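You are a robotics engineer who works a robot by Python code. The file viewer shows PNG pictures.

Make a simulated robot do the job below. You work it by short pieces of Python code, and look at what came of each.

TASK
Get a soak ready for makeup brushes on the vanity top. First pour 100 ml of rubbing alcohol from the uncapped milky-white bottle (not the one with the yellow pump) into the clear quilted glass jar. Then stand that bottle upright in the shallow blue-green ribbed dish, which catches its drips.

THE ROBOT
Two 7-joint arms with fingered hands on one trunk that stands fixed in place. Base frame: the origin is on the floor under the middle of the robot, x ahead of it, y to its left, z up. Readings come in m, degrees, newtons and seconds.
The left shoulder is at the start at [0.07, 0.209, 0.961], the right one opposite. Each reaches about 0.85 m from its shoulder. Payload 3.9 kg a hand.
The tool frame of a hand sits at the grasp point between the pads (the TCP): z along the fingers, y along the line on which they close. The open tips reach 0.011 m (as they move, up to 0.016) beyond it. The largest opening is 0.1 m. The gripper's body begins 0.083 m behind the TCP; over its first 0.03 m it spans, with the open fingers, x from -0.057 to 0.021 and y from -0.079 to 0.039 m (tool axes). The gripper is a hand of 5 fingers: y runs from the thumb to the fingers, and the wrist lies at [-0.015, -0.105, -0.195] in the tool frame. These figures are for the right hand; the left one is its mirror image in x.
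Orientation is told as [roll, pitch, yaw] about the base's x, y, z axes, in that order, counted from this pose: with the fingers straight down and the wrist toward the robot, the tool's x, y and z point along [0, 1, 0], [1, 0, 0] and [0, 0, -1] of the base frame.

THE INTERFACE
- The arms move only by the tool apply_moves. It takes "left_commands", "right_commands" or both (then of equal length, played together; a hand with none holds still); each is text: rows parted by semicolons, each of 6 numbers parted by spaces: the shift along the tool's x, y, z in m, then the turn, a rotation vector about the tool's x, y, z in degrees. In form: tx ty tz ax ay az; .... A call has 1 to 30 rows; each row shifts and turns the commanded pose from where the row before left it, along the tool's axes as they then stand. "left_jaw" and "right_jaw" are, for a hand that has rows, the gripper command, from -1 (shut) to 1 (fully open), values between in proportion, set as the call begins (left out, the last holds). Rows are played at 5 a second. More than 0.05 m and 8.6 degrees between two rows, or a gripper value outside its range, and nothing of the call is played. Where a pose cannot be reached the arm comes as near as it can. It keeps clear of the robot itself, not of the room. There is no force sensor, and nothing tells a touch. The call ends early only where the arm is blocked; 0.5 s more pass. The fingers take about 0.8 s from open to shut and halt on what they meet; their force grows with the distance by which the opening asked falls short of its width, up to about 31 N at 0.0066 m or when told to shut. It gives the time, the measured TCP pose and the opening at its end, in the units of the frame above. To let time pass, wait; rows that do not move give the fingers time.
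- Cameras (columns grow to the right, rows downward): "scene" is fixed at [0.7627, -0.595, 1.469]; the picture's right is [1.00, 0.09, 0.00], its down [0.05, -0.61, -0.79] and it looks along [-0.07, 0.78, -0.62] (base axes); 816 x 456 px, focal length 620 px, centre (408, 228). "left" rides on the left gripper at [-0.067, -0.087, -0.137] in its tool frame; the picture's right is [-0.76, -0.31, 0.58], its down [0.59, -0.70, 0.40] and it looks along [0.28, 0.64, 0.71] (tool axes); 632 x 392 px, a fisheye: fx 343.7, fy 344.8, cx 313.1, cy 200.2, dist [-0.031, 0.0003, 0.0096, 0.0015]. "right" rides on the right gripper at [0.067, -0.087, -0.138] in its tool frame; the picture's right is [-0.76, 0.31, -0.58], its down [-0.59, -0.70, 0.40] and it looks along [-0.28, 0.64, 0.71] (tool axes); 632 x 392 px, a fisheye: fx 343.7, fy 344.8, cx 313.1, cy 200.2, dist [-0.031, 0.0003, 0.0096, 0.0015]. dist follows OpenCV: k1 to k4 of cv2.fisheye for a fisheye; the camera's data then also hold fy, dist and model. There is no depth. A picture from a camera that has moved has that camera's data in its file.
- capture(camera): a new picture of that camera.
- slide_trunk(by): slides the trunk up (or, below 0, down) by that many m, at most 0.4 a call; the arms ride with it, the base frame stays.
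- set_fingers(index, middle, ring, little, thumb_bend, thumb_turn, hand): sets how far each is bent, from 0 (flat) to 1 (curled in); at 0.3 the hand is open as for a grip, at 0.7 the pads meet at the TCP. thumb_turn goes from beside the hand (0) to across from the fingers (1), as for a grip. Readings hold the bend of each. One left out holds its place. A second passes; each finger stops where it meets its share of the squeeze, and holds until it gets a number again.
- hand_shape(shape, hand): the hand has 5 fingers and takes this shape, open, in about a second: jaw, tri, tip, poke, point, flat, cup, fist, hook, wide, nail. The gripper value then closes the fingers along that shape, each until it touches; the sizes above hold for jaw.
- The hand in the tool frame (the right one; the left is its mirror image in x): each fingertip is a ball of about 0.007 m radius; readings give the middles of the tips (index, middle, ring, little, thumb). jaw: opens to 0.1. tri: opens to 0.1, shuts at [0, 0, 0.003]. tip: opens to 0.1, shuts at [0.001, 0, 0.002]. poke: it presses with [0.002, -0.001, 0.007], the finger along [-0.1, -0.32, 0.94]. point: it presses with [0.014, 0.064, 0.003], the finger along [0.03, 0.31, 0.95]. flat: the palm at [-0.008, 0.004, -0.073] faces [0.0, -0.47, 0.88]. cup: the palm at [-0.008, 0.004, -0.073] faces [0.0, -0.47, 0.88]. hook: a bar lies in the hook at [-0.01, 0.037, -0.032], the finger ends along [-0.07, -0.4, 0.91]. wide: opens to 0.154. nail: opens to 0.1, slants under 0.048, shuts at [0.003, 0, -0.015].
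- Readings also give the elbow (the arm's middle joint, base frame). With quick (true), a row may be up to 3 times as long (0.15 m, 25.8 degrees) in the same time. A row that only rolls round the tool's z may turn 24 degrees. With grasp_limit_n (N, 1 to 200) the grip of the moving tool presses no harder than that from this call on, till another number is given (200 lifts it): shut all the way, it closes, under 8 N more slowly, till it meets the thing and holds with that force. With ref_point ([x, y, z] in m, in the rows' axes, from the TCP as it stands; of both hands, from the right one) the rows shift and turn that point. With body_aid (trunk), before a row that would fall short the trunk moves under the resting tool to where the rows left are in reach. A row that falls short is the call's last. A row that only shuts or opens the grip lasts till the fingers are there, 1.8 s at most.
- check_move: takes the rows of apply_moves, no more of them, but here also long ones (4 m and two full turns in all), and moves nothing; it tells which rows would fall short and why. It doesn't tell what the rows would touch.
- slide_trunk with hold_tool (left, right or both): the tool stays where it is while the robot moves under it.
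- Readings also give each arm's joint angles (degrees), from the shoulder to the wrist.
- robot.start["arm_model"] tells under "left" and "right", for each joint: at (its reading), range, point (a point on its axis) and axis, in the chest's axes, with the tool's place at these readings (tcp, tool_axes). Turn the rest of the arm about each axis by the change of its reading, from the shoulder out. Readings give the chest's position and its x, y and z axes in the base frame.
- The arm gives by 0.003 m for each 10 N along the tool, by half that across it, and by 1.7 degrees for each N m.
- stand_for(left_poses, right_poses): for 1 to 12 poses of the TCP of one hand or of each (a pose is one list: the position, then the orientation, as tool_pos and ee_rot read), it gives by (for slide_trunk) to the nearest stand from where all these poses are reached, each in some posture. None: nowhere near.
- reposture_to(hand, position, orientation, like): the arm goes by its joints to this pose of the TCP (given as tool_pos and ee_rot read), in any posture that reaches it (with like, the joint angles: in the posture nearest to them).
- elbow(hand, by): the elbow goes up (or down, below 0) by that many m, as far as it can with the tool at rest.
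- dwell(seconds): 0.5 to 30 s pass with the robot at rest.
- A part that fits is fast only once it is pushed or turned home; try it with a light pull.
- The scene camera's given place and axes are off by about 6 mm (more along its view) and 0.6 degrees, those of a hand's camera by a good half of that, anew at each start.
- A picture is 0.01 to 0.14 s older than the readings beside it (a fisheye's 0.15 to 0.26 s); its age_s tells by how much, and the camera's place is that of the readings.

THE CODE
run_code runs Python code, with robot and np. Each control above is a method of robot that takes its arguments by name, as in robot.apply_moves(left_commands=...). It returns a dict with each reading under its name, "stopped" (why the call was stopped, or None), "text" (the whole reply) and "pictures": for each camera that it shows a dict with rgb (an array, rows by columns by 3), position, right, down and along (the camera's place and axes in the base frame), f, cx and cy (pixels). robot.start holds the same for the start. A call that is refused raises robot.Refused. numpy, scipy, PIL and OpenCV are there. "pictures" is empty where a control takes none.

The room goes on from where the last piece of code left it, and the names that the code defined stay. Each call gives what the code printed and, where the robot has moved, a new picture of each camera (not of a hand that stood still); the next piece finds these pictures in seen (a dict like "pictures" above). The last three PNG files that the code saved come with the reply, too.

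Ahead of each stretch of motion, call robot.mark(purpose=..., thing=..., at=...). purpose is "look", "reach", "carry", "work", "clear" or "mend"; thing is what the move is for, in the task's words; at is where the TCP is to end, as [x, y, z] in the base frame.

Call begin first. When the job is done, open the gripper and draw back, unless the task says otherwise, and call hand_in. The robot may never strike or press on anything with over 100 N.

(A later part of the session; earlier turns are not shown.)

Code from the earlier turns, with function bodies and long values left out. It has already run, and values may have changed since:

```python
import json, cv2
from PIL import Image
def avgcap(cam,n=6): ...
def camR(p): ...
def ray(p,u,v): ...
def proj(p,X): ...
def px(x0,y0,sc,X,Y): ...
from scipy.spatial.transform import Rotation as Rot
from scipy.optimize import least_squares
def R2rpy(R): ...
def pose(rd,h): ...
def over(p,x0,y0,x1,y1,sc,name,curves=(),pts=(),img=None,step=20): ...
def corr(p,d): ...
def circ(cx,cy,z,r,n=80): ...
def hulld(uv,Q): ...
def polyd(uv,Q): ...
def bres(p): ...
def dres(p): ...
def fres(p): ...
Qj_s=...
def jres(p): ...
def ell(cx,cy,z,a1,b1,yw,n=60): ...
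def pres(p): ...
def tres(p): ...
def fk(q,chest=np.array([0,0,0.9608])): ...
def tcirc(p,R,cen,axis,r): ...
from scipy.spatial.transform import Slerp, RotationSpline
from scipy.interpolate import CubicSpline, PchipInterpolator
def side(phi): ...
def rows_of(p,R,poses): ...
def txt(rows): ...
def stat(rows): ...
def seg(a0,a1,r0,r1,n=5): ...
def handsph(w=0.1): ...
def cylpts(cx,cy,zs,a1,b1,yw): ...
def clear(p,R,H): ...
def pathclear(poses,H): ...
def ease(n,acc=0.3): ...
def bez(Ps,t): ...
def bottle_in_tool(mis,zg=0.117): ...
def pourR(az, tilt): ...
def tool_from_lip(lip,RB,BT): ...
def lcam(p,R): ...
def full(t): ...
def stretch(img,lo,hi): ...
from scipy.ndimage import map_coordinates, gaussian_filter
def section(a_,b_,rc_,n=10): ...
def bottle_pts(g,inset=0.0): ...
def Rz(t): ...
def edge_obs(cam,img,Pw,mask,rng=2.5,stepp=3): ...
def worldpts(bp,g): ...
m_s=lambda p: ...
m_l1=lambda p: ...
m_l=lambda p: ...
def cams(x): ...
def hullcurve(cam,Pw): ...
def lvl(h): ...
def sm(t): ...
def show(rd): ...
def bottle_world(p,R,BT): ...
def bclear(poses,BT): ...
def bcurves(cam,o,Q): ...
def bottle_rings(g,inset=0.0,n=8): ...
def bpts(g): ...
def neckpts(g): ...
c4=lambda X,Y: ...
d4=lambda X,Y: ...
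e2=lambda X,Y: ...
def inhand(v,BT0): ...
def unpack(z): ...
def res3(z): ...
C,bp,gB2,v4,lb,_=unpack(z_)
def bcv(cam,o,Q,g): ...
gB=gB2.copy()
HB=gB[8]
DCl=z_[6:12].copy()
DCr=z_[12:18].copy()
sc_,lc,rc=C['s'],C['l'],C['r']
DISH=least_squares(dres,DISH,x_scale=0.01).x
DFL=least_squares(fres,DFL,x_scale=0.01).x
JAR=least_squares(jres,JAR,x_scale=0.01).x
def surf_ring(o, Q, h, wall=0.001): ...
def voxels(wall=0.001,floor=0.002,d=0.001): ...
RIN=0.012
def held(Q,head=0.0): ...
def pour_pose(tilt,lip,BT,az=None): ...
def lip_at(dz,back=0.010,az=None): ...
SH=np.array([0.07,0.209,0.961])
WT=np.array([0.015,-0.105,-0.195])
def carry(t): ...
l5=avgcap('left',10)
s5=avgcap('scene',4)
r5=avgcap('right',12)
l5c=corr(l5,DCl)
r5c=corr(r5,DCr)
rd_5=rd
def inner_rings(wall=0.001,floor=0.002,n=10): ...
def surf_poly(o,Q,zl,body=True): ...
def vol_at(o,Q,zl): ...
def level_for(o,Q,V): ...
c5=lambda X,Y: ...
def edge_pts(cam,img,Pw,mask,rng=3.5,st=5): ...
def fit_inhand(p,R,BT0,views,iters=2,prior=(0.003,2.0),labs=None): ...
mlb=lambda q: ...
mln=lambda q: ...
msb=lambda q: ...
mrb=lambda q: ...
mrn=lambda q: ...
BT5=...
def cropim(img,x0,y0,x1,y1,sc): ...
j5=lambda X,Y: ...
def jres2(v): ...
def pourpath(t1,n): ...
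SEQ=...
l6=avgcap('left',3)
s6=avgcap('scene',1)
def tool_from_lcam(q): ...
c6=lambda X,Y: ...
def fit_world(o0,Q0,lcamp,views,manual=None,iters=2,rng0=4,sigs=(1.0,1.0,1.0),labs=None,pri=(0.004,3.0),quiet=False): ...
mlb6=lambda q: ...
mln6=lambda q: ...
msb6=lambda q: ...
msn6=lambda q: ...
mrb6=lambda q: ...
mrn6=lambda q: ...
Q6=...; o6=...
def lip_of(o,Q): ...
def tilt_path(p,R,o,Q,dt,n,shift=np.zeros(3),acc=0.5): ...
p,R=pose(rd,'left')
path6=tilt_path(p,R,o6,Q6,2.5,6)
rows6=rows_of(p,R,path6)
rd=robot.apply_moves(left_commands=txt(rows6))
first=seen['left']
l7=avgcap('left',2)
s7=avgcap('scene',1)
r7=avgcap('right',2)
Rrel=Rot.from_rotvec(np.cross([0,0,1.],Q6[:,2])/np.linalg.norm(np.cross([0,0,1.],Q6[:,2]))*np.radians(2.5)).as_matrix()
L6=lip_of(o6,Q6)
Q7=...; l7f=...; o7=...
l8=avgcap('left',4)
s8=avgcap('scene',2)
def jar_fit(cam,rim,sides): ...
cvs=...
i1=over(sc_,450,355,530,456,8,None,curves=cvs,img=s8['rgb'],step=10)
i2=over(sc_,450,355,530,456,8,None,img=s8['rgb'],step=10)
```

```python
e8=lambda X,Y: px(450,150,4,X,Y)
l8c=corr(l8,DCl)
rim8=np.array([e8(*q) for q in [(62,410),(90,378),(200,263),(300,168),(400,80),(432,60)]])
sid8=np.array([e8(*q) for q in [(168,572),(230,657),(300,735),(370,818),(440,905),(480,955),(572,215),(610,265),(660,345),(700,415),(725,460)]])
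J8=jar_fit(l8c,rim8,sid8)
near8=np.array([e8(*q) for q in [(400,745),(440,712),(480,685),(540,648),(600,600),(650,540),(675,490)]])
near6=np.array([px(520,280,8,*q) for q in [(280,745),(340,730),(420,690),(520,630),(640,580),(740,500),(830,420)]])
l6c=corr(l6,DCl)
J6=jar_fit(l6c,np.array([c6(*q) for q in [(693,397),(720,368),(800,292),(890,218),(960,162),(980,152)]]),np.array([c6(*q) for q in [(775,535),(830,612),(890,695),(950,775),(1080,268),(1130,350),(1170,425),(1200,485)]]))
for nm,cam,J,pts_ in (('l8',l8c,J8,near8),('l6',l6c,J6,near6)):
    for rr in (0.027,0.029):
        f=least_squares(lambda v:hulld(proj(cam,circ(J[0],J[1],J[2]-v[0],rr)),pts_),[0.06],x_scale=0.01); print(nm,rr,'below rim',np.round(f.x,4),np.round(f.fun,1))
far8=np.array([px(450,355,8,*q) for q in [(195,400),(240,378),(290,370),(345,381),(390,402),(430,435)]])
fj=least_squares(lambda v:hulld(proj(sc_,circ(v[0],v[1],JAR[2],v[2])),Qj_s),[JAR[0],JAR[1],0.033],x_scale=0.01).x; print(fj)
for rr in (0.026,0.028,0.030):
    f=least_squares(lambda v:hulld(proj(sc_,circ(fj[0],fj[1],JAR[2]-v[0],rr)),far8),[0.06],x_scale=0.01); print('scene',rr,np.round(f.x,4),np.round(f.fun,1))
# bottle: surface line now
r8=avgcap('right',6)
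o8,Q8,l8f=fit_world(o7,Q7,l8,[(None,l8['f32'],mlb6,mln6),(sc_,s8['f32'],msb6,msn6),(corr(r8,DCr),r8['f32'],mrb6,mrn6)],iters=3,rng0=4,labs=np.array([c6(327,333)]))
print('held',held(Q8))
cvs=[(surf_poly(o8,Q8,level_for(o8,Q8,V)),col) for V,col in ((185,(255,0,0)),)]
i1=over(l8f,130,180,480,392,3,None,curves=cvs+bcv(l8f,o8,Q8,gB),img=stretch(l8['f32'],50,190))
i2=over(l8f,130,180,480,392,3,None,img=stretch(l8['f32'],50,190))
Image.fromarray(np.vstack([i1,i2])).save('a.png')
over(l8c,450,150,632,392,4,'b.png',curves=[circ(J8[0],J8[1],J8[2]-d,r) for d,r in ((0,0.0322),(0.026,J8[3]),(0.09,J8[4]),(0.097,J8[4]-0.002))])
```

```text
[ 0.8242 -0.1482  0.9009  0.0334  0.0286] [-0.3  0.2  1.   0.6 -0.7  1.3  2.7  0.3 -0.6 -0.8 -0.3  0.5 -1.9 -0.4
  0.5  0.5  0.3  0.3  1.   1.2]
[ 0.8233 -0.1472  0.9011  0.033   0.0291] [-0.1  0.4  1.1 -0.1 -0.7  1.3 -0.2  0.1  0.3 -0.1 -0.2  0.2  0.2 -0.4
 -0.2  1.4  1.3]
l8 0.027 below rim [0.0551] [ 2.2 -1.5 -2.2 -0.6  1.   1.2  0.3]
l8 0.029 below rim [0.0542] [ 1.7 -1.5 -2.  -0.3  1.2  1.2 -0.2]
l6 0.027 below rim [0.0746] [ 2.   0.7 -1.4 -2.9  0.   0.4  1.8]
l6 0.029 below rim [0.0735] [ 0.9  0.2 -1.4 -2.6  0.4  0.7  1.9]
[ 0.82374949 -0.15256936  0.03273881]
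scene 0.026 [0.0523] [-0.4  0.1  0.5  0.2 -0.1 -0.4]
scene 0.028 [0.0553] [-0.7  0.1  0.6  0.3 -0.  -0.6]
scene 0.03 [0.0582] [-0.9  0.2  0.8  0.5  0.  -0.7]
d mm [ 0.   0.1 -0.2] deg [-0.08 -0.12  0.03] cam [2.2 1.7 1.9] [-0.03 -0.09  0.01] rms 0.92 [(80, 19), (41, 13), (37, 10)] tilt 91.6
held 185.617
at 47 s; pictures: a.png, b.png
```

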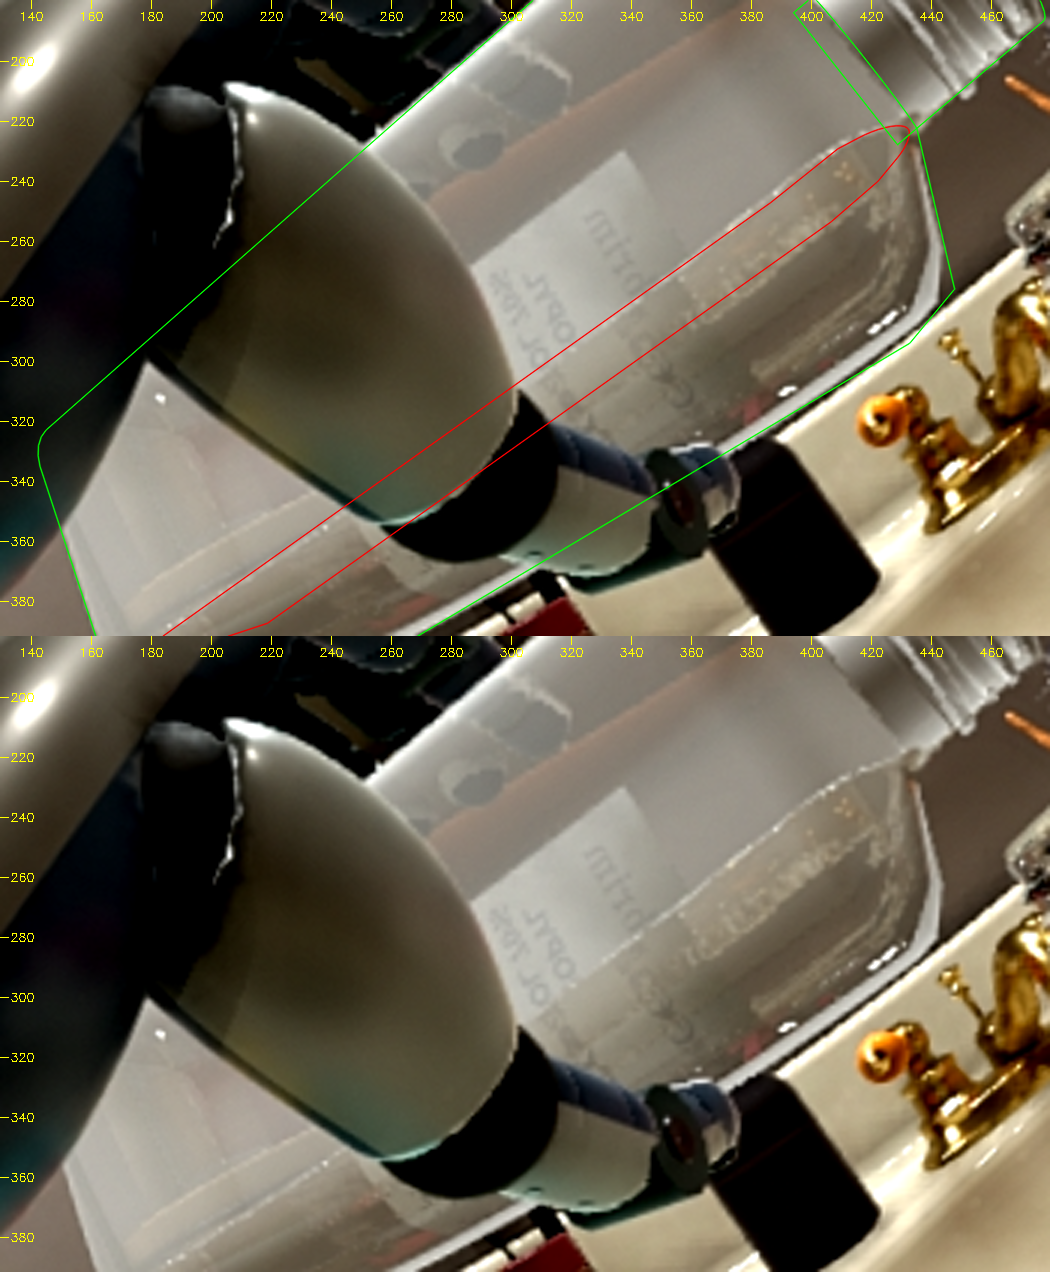

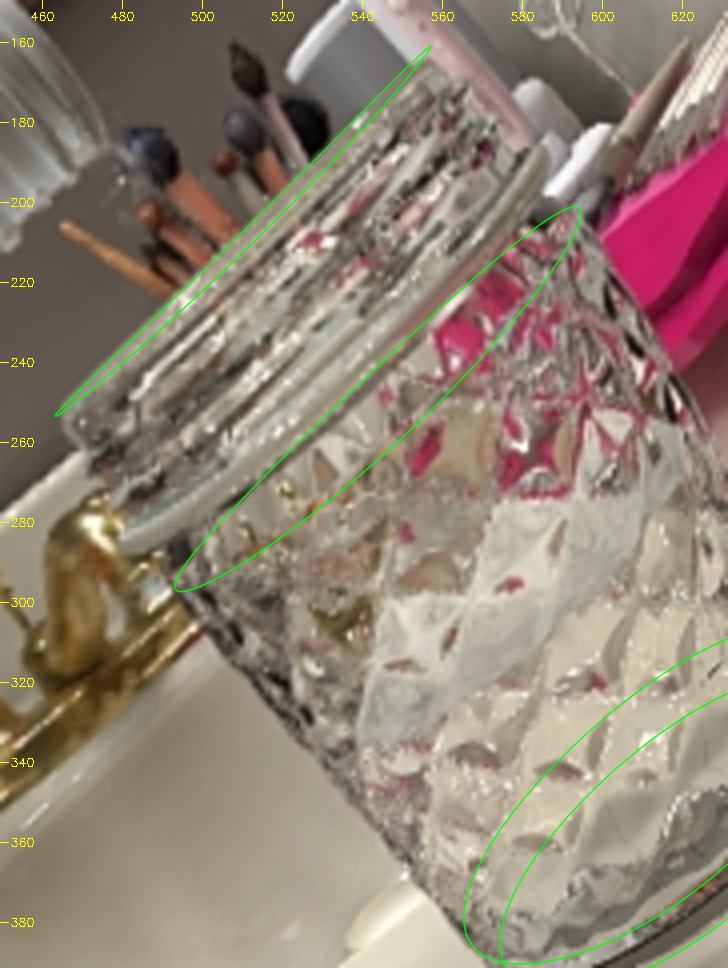

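```python
o5,Q5=bottle_world(*pose(rd_5,'left'),BT5)
i1=over(l5c,140,295,310,392,7,None,img=stretch(l5['f32'],80,190),step=10); i2=over(l8f,140,295,310,392,7,None,img=stretch(l8['f32'],80,190),step=10)
Image.fromarray(np.vstack([i1,i2])).save('a.png')
over(l8f,300,205,450,340,8,'b.png',img=stretch(l8['f32'],70,170),step=10)
```

```text
at 47 s; pictures: a.png, b.png
```

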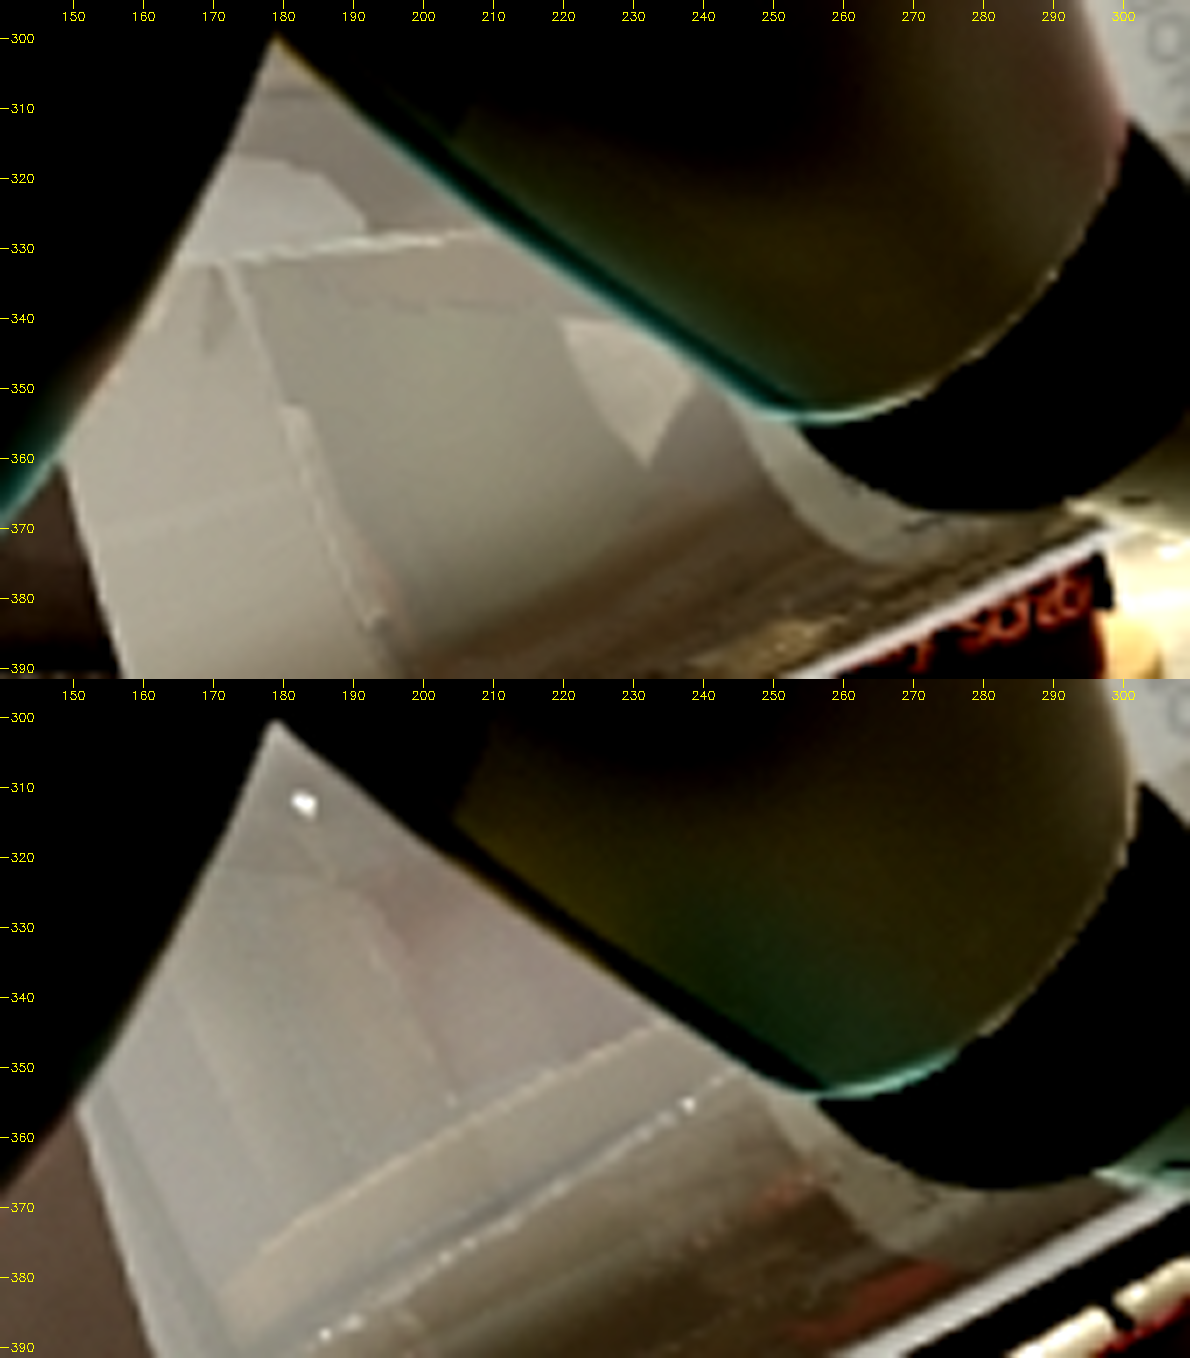

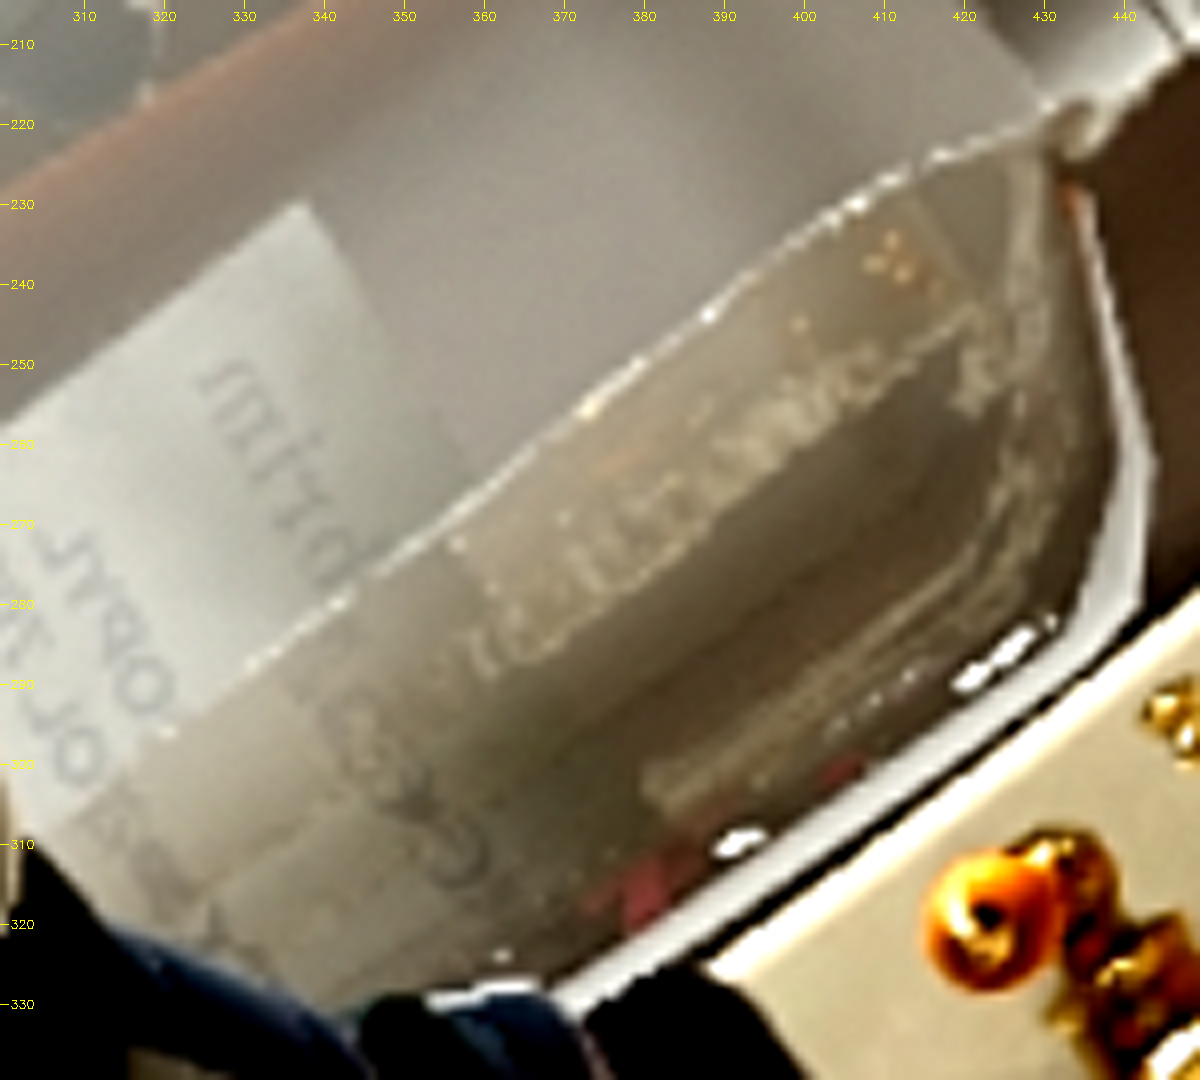

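```python
def sdf(Pb,wall):
    a_,b_,rc_,h1,h2,k2,hn,rn,hb=gB
    k=np.interp(Pb[:,2],[0,h1,h2,hn,hb],[1,1,k2,0,0]); A=rn+(a_-rn)*k; B=rn+(b_-rn)*k; Cc=rn+(rc_-rn)*k
    qx=np.abs(Pb[:,0])-(A-Cc); qy=np.abs(Pb[:,1])-(B-Cc)
    return np.hypot(np.maximum(qx,0),np.maximum(qy,0))+np.minimum(np.maximum(qx,qy),0)-Cc+wall
VXs={w:voxels(w,w+0.0005) for w in (0.001,0.0015)}
def plane_vol(cam,o,Q,pts_):
    P=[]
    for u,v in pts_:
        c0,d=ray(cam,u,v); t=np.arange(0.08,0.35,0.0001); Pb=(c0+t[:,None]*d-o)@Q; i=np.argmax(sdf(Pb,0.0012)<0); P.append(Pb[i])
    P=np.array(P); n=Q[2]; hgt=P@n; A=np.c_[np.ones(len(P)),P[:,2]]; cf=np.linalg.lstsq(A,hgt,rcond=None)[0]
    print('  z range',np.round(P[:,2].min(),3),np.round(P[:,2].max(),3),'slope deg',round(np.degrees(cf[1]),2),'res mm',np.round((hgt-A@cf)*1000,1))
    return {w:round(((V@n)<cf[0]+cf[1]*V[:,2]).sum()/1000,1) for w,V in VXs.items()}
L5=[(166,332),(180,330.7),(200,328.5),(208,327.7),(305,313),(345,306),(385,298.5),(410,292)]
L8=[(186,388),(205,375),(238,355),(244,351),(310,304),(331,287.5),(342,280),(360,265.5),(373,255.5),(388,244)]
o5f,Q5f,l5f=fit_world(o5,Q5,l5,[(None,l5['f32'],mlb,mln),(sc_,s5['f32'],msb,None),(r5c,r5['f32'],mrb,mrn)],iters=3,rng0=3,labs=np.array([c5(325,308)]))
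print('before',plane_vol(l5c,o5,Q5,L5),plane_vol(l5f,o5f,Q5f,L5))
print('now',plane_vol(l8f,o8,Q8,L8))
print('upright 70mm',{w:(V[:,2]<0.0697).sum()/1000 for w,V in VXs.items()})
```

```text
d mm [ 1.6 -0.4 -1.9] deg [-0.09 -2.05  0.32] cam [1.5 1.7 1.8] [ 0.04  0.04 -0.  ] rms 0.83 [(81, 25), (48, 0), (37, 17)] tilt 70.79
  z range 0.028 0.16 slope deg -0.79 res mm [-0.2 -0.1  0.1  0.1  0.5  0.2 -0.3 -0.2]
  z range 0.029 0.161 slope deg -0.81 res mm [-0.2 -0.1  0.1  0.1  0.5  0.2 -0.3 -0.2]
before {0.001: np.float64(262.2), 0.0015: np.float64(251.7)} {0.001: np.float64(268.6), 0.0015: np.float64(257.9)}
  z range 0.028 0.163 slope deg -0.58 res mm [-0.1  0.4 -0.3 -0.3 -0.   0.3 -0.   0.1  0.  -0.1]
now {0.001: np.float64(199.0), 0.0015: np.float64(190.9)}
upright 70mm {0.001: np.float64(253.955), 0.0015: np.float64(243.975)}
at 47 s; pictures: none, as the robot has not moved
```

```python
def near_edges(img,pts_,nrm,rng=3.0,sign=None):
    g=img.astype(np.float32); out=[]; nrm=np.array(nrm,float); nrm/=np.linalg.norm(nrm); tg=np.array([nrm[1],-nrm[0]])
    for p_ in pts_:
        o_=np.arange(-rng-0.5,rng+0.51,0.1); prof=0
        for k in (-2,-1,0,1,2):
            Q_=np.array(p_)+o_[:,None]*nrm+k*tg; prof=prof+map_coordinates(g.mean(2),[Q_[:,1],Q_[:,0]],order=1)/5
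        gr=(prof[10:]-prof[:-10]); gr=np.abs(gr) if sign is None else gr*sign
        out.append(np.array(p_)+o_[gr.argmax()+5]*nrm)
    return np.array(out)
# lower boundary of the liquid (inner wall), upper outer edge, base edge, shoulder, neck
def obs_for(img,low,top,base_):
    return near_edges(img,low,(0.5,0.866),2.5,+1),near_edges(img,top,(0.62,0.78),3,+1),near_edges(img,base_,(0.96,-0.27),3,+1)
O5=obs_for(l5['f32'],[(385,323),(395,317),(405,310.5),(412,306),(262,385.5),(272,380),(282,375.5),(290,371)],[(270,213),(280,205),(306,186),(316,178),(326,170)],[(150,368),(153,378),(156,387)])
O8=obs_for(l8['f32'],[(380,322),(390,315.5),(400,308.5),(410,302),(273,383),(283,378),(293,373)],[(270,212),(280,204),(306,184),(316,175),(326,166)],[(153,362),(156,372),(159,382)])
def fit_left(cam,o0,Q0,O,labp,neck,wall,img):
    low,top,base_=O; B=bpts(gB); I=np.vstack(inner_rings(wall,wall)[:2]); N=neckpts(gB); cen=np.array([0,0,0.12])
    def st(v):
        Q=Rot.from_rotvec(v[3:6]).as_matrix()@Q0; return o0+Q0@cen+v[:3]-Q@cen,Q
    En=edge_obs(cam,img,N@Q0.T+o0,neck,3,3)
    def f(v):
        o,Q=st(v); Bw=proj(cam,B@Q.T+o)
        return np.r_[hulld(proj(cam,I@Q.T+o),low)/0.3,hulld(Bw,top)/0.5,hulld(Bw,base_)/0.7,hulld(proj(cam,N@Q.T+o),En)/1.0,(proj(cam,np.array([lb])@Q.T+o)[0]-labp)/0.7,v[:3]/0.002,v[3:]/np.radians(1.0)]
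    so=least_squares(f,np.zeros(6),x_scale=0.01,loss='soft_l1'); print('  fit',np.round(so.x[:3]*1000,1),np.round(np.degrees(so.x[3:]),2),'rms',round(np.sqrt(np.mean(so.fun**2)),2),np.round(so.fun[:len(low)+len(top)],1))
    return st(so.x)
L6=[px(270,160,5,*q) for q in [(420,522),(465,492),(550,425),(600,392)]]
for wall in (0.001,0.0015):
    A5=fit_left(l5f,o5f,Q5f,O5,np.array(c5(325,308)),mln,wall,l5['f32']); v5=plane_vol(l5f,*A5,L5)[wall]
    A8=fit_left(l8f,o8,Q8,O8,np.array(px(300,205,8,303,200)),mln6,wall,l8['f32']); v8=plane_vol(l8f,*A8,L8)[wall]
    print('wall',wall,'before',v5,'now',v8,'poured',v5-v8)
i1=over(l8f,140,295,310,392,6,None,img=stretch(l6['f32'],80,190),step=10); i2=over(l8f,280,215,450,330,6,None,img=stretch(l6['f32'],70,170),step=10)
Image.fromarray(np.vstack([i1,i2])).save('a.png')
Image.fromarray(cv2.resize(np.hstack([SEQ[k]['pictures']['left']['rgb'][300:392,530:632] for k in (0,2,5)]),None,fx=5,fy=5,interpolation=cv2.INTER_CUBIC)).save('b.png')
```

```text
fit [-0.3 -0.2 -0.5] [-0.44  0.5  -0.14] rms 1.19 [ 3.1  0.4 -1.5 -5.  -1.8  0.2  0.5  3.3  2.1  0.6  0.3  0.4 -0.5]
  z range 0.029 0.161 slope deg -0.82 res mm [-0.2 -0.1  0.1  0.1  0.4  0.2 -0.3 -0.2]
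  fit [ 2.1 -0.6  1.2] [-0.09 -0.26  1.27] rms 1.43 [ 2.4 -0.6 -3.1 -6.1 -1.   1.3  2.2  1.9  1.3  0.3  0.  -0.5]
  z range 0.026 0.162 slope deg -0.33 res mm [-0.1  0.4 -0.3 -0.3 -0.   0.3 -0.1  0.1  0.  -0.2]
wall 0.001 before 275.4 now 190.4 poured 84.99999999999997
  fit [-0.8 -0.1 -0.9] [-0.51  0.56 -0.55] rms 1.19 [ 3.7  1.  -0.8 -4.2 -2.   0.1  0.5  3.4  2.4  0.8  0.3  0.3 -0.8]
  z range 0.03 0.161 slope deg -0.82 res mm [-0.2 -0.1  0.1  0.1  0.4  0.2 -0.3 -0.2]
  fit [ 1.4 -0.4  0.8] [-0.13 -0.36  0.84] rms 1.34 [ 2.7 -0.3 -2.7 -5.7 -1.1  1.2  2.2  2.2  1.5  0.3 -0.1 -0.7]
  z range 0.027 0.162 slope deg -0.42 res mm [-0.1  0.4 -0.3 -0.3 -0.1  0.3 -0.1  0.1  0.  -0.1]
wall 0.0015 before 268.2 now 186.3 poured 81.89999999999998
at 47 s; pictures: a.png, b.png
```

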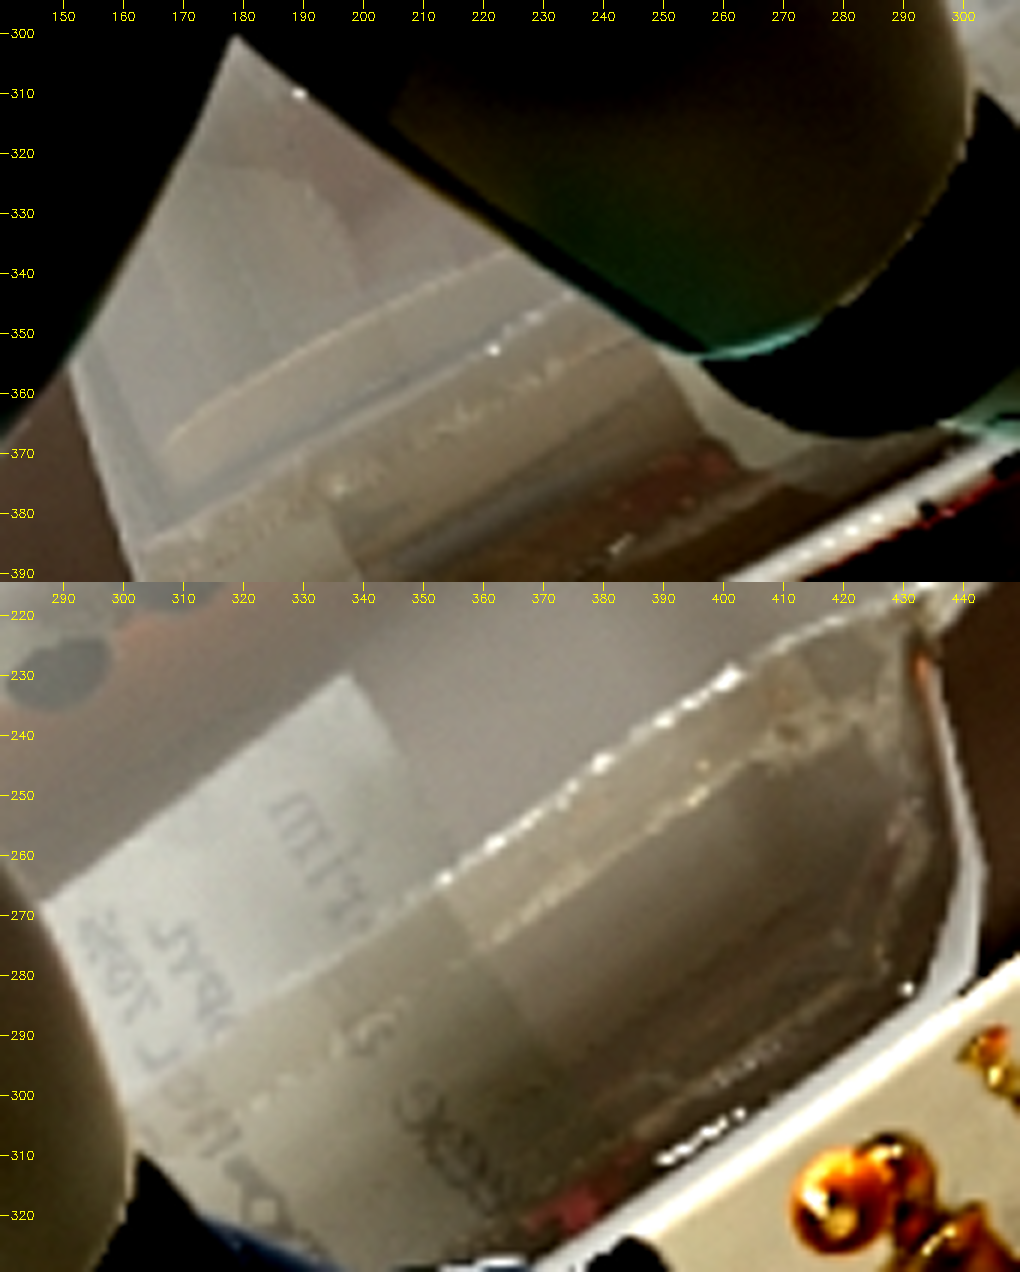

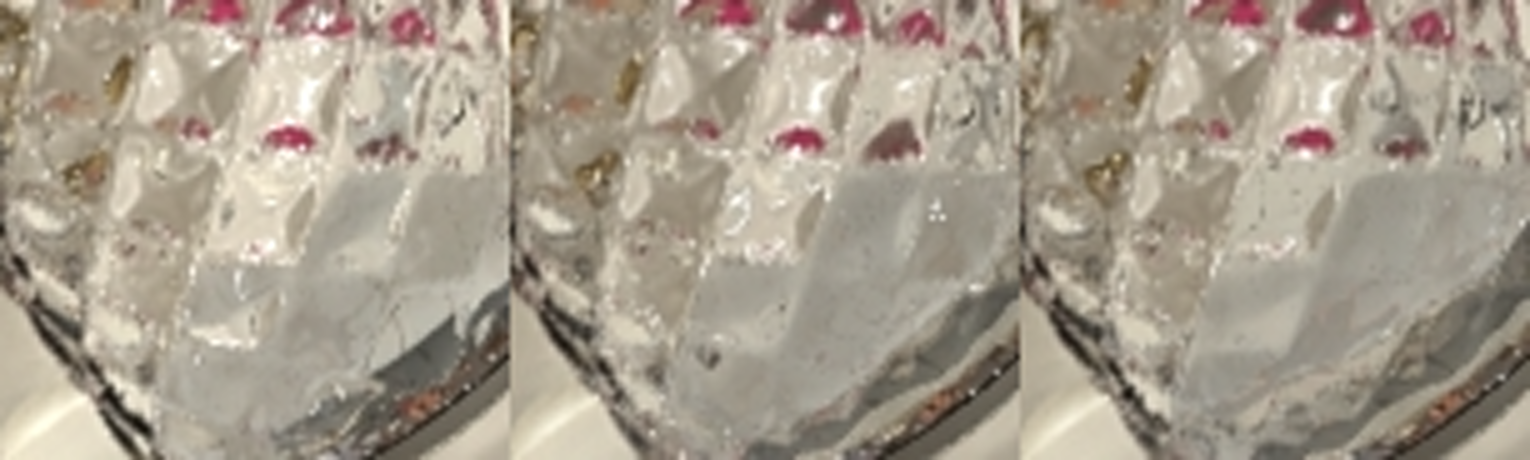

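```python
L6=[px(140,295,6,*q) for q in [(145,540),(300,455),(495,350),(570,297)]]+[px(280,215,6,q[0],q[1]-582) for q in [(165,1075),(300,975),(445,878),(495,843),(602,762)]]
print('l6',plane_vol(l8f,*A8,L6),'l8',plane_vol(l8f,*A8,L8))
for k,pts_ in ((0,[(290,432),(400,355),(500,285)]),(2,[(800-510,425),(900-510,345),(1005-510,255)]),(5,[(1230-1020,420),(1330-1020,365),(1430-1020,300),(1525-1020,215)])):
    P_=np.array([px(530,300,5,*q) for q in pts_])
    f=least_squares(lambda v:hulld(proj(l6c,circ(J6[0],J6[1],J6[2]-v[0],0.0265)),P_),[0.08],x_scale=0.01); print(k,np.round(f.x,4),np.round(f.fun,1))
def jarvol(d,floor=0.0905):
    z=np.linspace(d,floor,200); r=0.028-(z-0.055)*(0.0046/0.064); r=r-np.where(z>floor-0.004,0.004-np.sqrt(np.maximum(0.004**2-(z-floor+0.004)**2,0)),0)
    return np.trapezoid(np.pi*r*r,z)*1e6
print([(d,round(jarvol(d),1)) for d in (0.074,0.0547,0.048,0.046,0.044)])
```

```text
z range 0.008 0.16 slope deg -3.04 res mm [ 0.5  0.1 -0.8 -0.2 -0.1  0.4  0.  -0.   0.1]
  z range 0.027 0.162 slope deg -0.42 res mm [-0.1  0.4 -0.3 -0.3 -0.1  0.3 -0.1  0.1  0.  -0.1]
l6 {0.001: np.float64(240.2), 0.0015: np.float64(230.5)} l8 {0.001: np.float64(194.3), 0.0015: np.float64(186.3)}
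0 [0.0867] [ 1.2 -1.9  0.8]
2 [0.0851] [ 2.8 -1.7 -1. ]
5 [0.0823] [ 2.2 -1.3 -1.1  0.5]
[(0.074, np.float64(34.6)), (0.0547, np.float64(79.9)), (0.048, np.float64(96.7)), (0.046, np.float64(101.9)), (0.044, np.float64(107.0))]
at 47 s; pictures: none, as the robot has not moved
```

```python
p,R=pose(rd,'left')
path7=tilt_path(p,R,o8,Q8,1.2,4); rows7=rows_of(p,R,path7); print(stat(rows7))
rd=robot.apply_moves(left_commands=txt(rows7)); show(rd)
rd=robot.dwell(seconds=2.5)
l9=avgcap('left',2); s9=avgcap('scene',1); l9c=corr(l9,DCl)
i1=over(l9c,450,150,632,392,4,None,img=l8['rgb']); i2=over(l9c,450,150,632,392,4,None,img=l9['rgb'])
Image.fromarray(np.hstack([i1,i2])).save('a.png')
cvs=[(circ(fj[0],fj[1],JAR[2]-d,r),col) for d,r,col in ((0.0553,0.028,(255,0,0)),(0.0473,0.0286,(0,255,0)))]
i1=over(sc_,450,355,530,456,8,None,curves=cvs,img=s9['rgb'],step=10); i2=over(sc_,450,355,530,456,8,None,img=s9['rgb'],step=10)
Image.fromarray(np.hstack([i1,i2])).save('b.png')
i1=over(l8f,140,295,310,392,6,None,img=stretch(l9['f32'],80,190),step=10); i2=over(l8f,280,215,450,330,6,None,img=stretch(l9['f32'],70,170),step=10)
Image.fromarray(np.vstack([i1,i2])).save('c.png')
```

```text
(4, np.float64(0.0008), np.float64(0.49))
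time: 51.3
left_tool_pos: [0.8205, -0.0582, 0.9402]
left_ee_rot: [19.6, -70.9, -23.4]
left_grip_width: 0.0626
left_shape: jaw
left_bend: [0.44, 0.44, 0.45, 0.33, 0.43, 0.98]
left_fingertips: [[-0.0058, 0.0406, 0.0041], [0.0108, 0.0384, 0.0036], [0.0275, 0.038, -0.0002], [0.0429, 0.0524, -0.0199], [-0.0035, -0.0448, 0.0039]]
left_joint angles: [108.5, -6.1, 38.1, 53.7, -17.8, 63.0, -59.2]
left_elbow: [0.3454, 0.1588, 1.0294]
left joints allow a turn about the tool's z of: [110.0, -50.0]
chest position: [-0.0005, 0.0005, 0.9595]
at 55 s; pictures: scene, left, a.png, b.png, c.png
```

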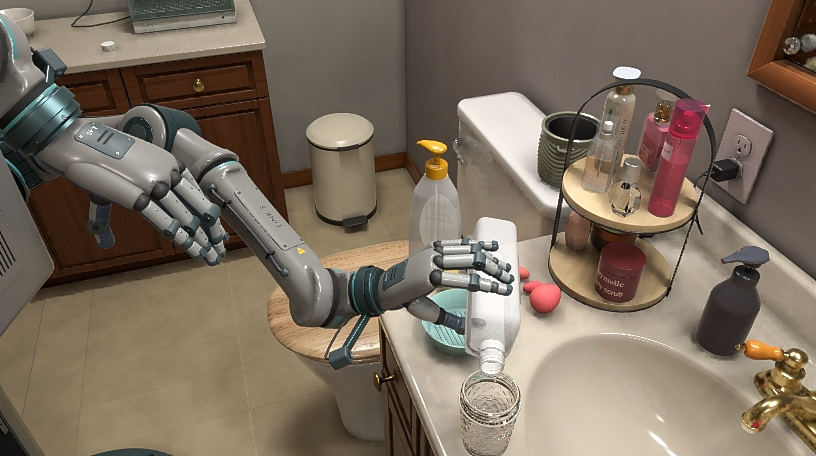

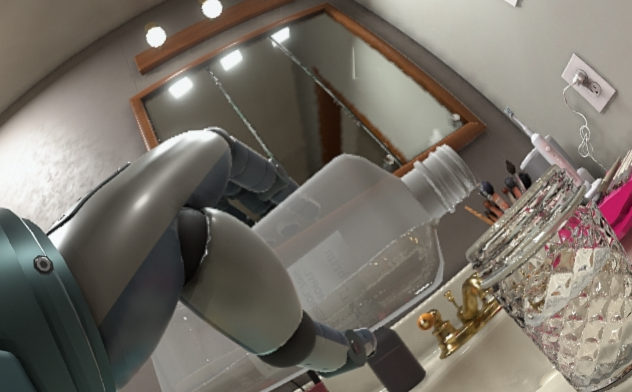

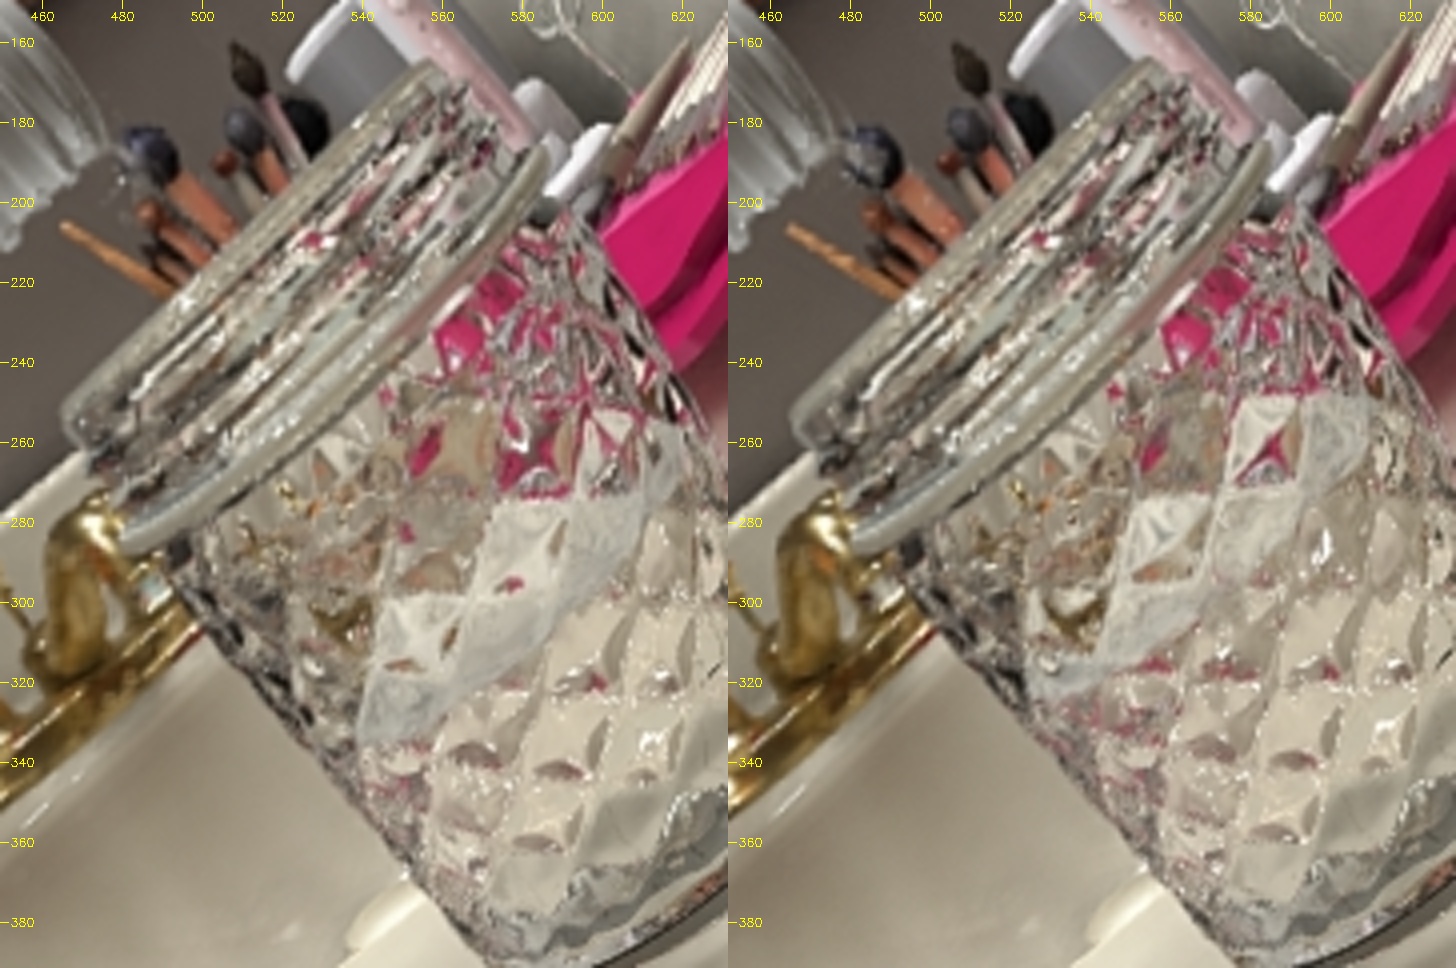

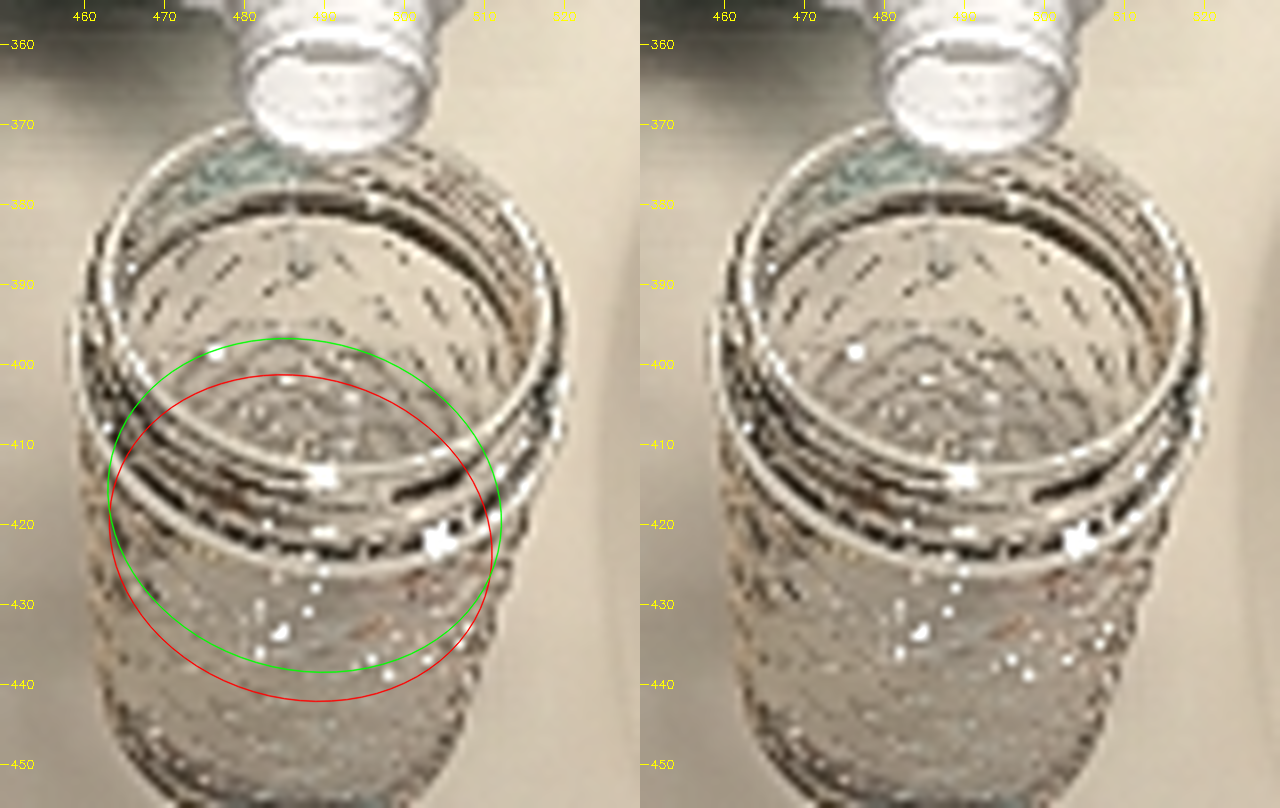

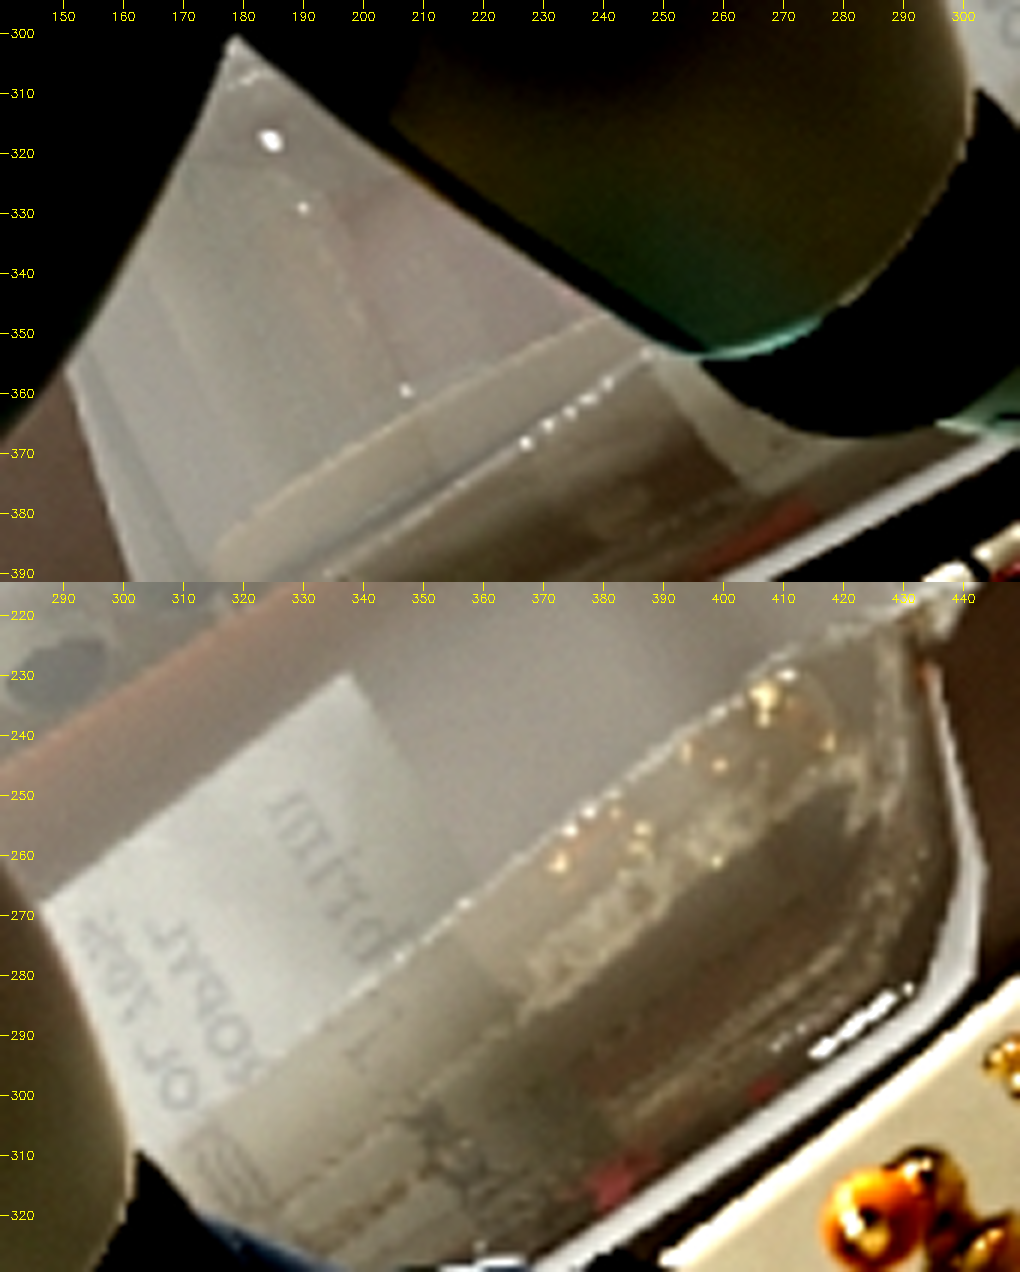

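```python
near9=np.array([e8(q[0]-728,q[1]) for q in [(1070,692),(1110,675),(1160,648),(1200,612),(1240,575),(1295,520),(1345,475),(1368,430)]])
f=least_squares(lambda v:hulld(proj(l8c,circ(J8[0],J8[1],J8[2]-v[0],0.0285)),near9),[0.05],x_scale=0.01); print('level',f.x,jarvol(f.x[0]))
L9=[px(140,295,6,*q) for q in [(330,575),(525,442),(608,383),(647,353)]]+[px(280,215,6,q[0],q[1]-582) for q in [(210,1110),(320,1022),(400,957),(465,903),(570,830),(612,797)]]
print('bottle now',plane_vol(l8f,*A8,L9))
def inhand_from_cam(camf,o,Q):
    # bottle relative to camera -> tool frame, through the calibrated mount
    ct=corr(lcam(np.zeros(3),np.eye(3)),DCl); Rc=camR(ct)@camR(camf).T
    return ct['position']+Rc@(o-camf['position']),Rc@Q
BT8=inhand_from_cam(l8f,o8,Q8); print(BT8)
p,R=pose(rd,'left'); o,Q=bottle_world(p,R,BT8); L0=lip_of(o,Q); print('lip',L0,np.degrees(np.arccos(Q[2,2])))
def upright_pose(base_,phi,BT):
    Rt=side(phi); Qb=Rt@BT[1]; ax_=np.cross(Qb[:,2],[0,0,1.]); M=Rot.from_rotvec(ax_/np.linalg.norm(ax_)*np.arccos(Qb[2,2])).as_matrix()
    Rt=M@Rt; return base_-Rt@BT[0],Rt
DC_=np.array([(DISH[0]+DFL[0])/2,(DISH[1]+DFL[1])/2,0])
PD,RD=upright_pose(DC_+[0,0,0.848],-1,BT8); print(PD,R2rpy(RD))
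lipb=Q.T@(L0-o); lipt=BT8[0]+BT8[1]@lipb; L1=PD+RD@lipt
slr=Slerp([0,1],Rot.from_matrix([R,RD]))
uu=[0,0.1,0.22,0.4,0.6,0.8,1.0]
LP=np.array([L0,L0+[0,0,0.008],L0+[0,0.001,0.034],L0+[-0.004,0.016,0.085],L0+[-0.012,0.052,0.128],L0+[-0.022,0.104,0.146],L1])
cs_=CubicSpline(uu,LP,bc_type='natural')
def back(t):
    Rt=slr(t).as_matrix(); return cs_(t)-Rt@lipt,Rt
path8=[back(min(t,1)) for t in ease(24,0.3)]; rows8=rows_of(p,R,path8)
print(stat(rows8)); print(bclear(path8,BT8)); print(pathclear(path8,handsph(0.078)))
print([round(float(np.linalg.norm(P+Q_@WT-SH)),3) for P,Q_ in path8]); print(np.round([P for P,_ in path8][1::2],3))
ck=robot.check_move(left_commands=txt(rows8))['text']; print(ck)
bc=bclear(path8,BT8); hc=pathclear(path8,handsph(0.078))
if ck.startswith('every row') and bc['jar'][0]>0.008 and bc['dish'][0]>0.012 and bc['pump'][0]>0.02 and hc['pump'][0]>0.012 and hc['jar'][0]>0.02:
    robot.mark(purpose='carry',thing='uncapped milky-white bottle, to the blue-green ribbed dish',at=[float(PD[0]),float(PD[1]),float(PD[2]-0.044)])
    rd=robot.apply_moves(left_commands=txt(rows8)); show(rd)
```

```text
level [0.04642241] 100.76677009005346
  z range 0.033 0.159 slope deg 1.28 res mm [-0.2 -0.1 -0.   0.1  0.3  0.3  0.3  0.4 -0.5 -0.6]
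bottle now {0.001: np.float64(176.6), 0.0015: np.float64(169.2)}
(array([ 0.12373946, -0.01354915, -0.00218517]), array([[ 0.06853273, -0.04456356, -0.99657876],
       [ 0.98325425, -0.16607568,  0.0750859 ],
       [-0.16879359, -0.98508251,  0.03229124]]))
lip [ 0.81835374 -0.14412464  0.91933097] 92.70651033960925
[0.79046287 0.03276208 0.97241619] [-91.87658026  -4.35437551  89.07134906]
(24, np.float64(0.0099), np.float64(5.6))
{'pump': (0.044, 15), 'tray': (0.111, 0), 'sponge': (0.06, 19), 'pink': (0.079, 5), 'dish': (0.024, 22), 'jar': (0.008, 4), 'counter': (0.051, 20), 'rhand': (0.24, 14)}
{'pump': (0.024, 23), 'tray': (0.145, 23), 'sponge': (0.097, 23), 'pink': (0.148, 23), 'dish': (0.057, 4), 'jar': (0.041, 7), 'counter': (0.08, 4), 'rhand': (0.089, 16)}
[0.585, 0.585, 0.586, 0.587, 0.588, 0.591, 0.593, 0.595, 0.596, 0.596, 0.596, 0.596, 0.596, 0.594, 0.593, 0.591, 0.59, 0.59, 0.591, 0.592, 0.592, 0.593, 0.593, 0.593]
[[ 0.82  -0.058  0.939]
 [ 0.819 -0.056  0.936]
 [ 0.817 -0.056  0.935]
 [ 0.814 -0.054  0.949]
 [ 0.809 -0.048  0.966]
 [ 0.804 -0.038  0.981]
 [ 0.798 -0.024  0.989]
 [ 0.791 -0.007  0.99 ]
 [ 0.788  0.011  0.985]
 [ 0.789  0.025  0.977]
 [ 0.79   0.032  0.973]
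 [ 0.79   0.033  0.972]]
every row is in reach
left fingertips at the last pose, as now bent (base frame): [[0.796, 0.073, 0.983], [0.796, 0.073, 0.966], [0.793, 0.074, 0.949], [0.773, 0.089, 0.935], [0.794, -0.011, 0.973]]
at 59 s; pictures: scene
```

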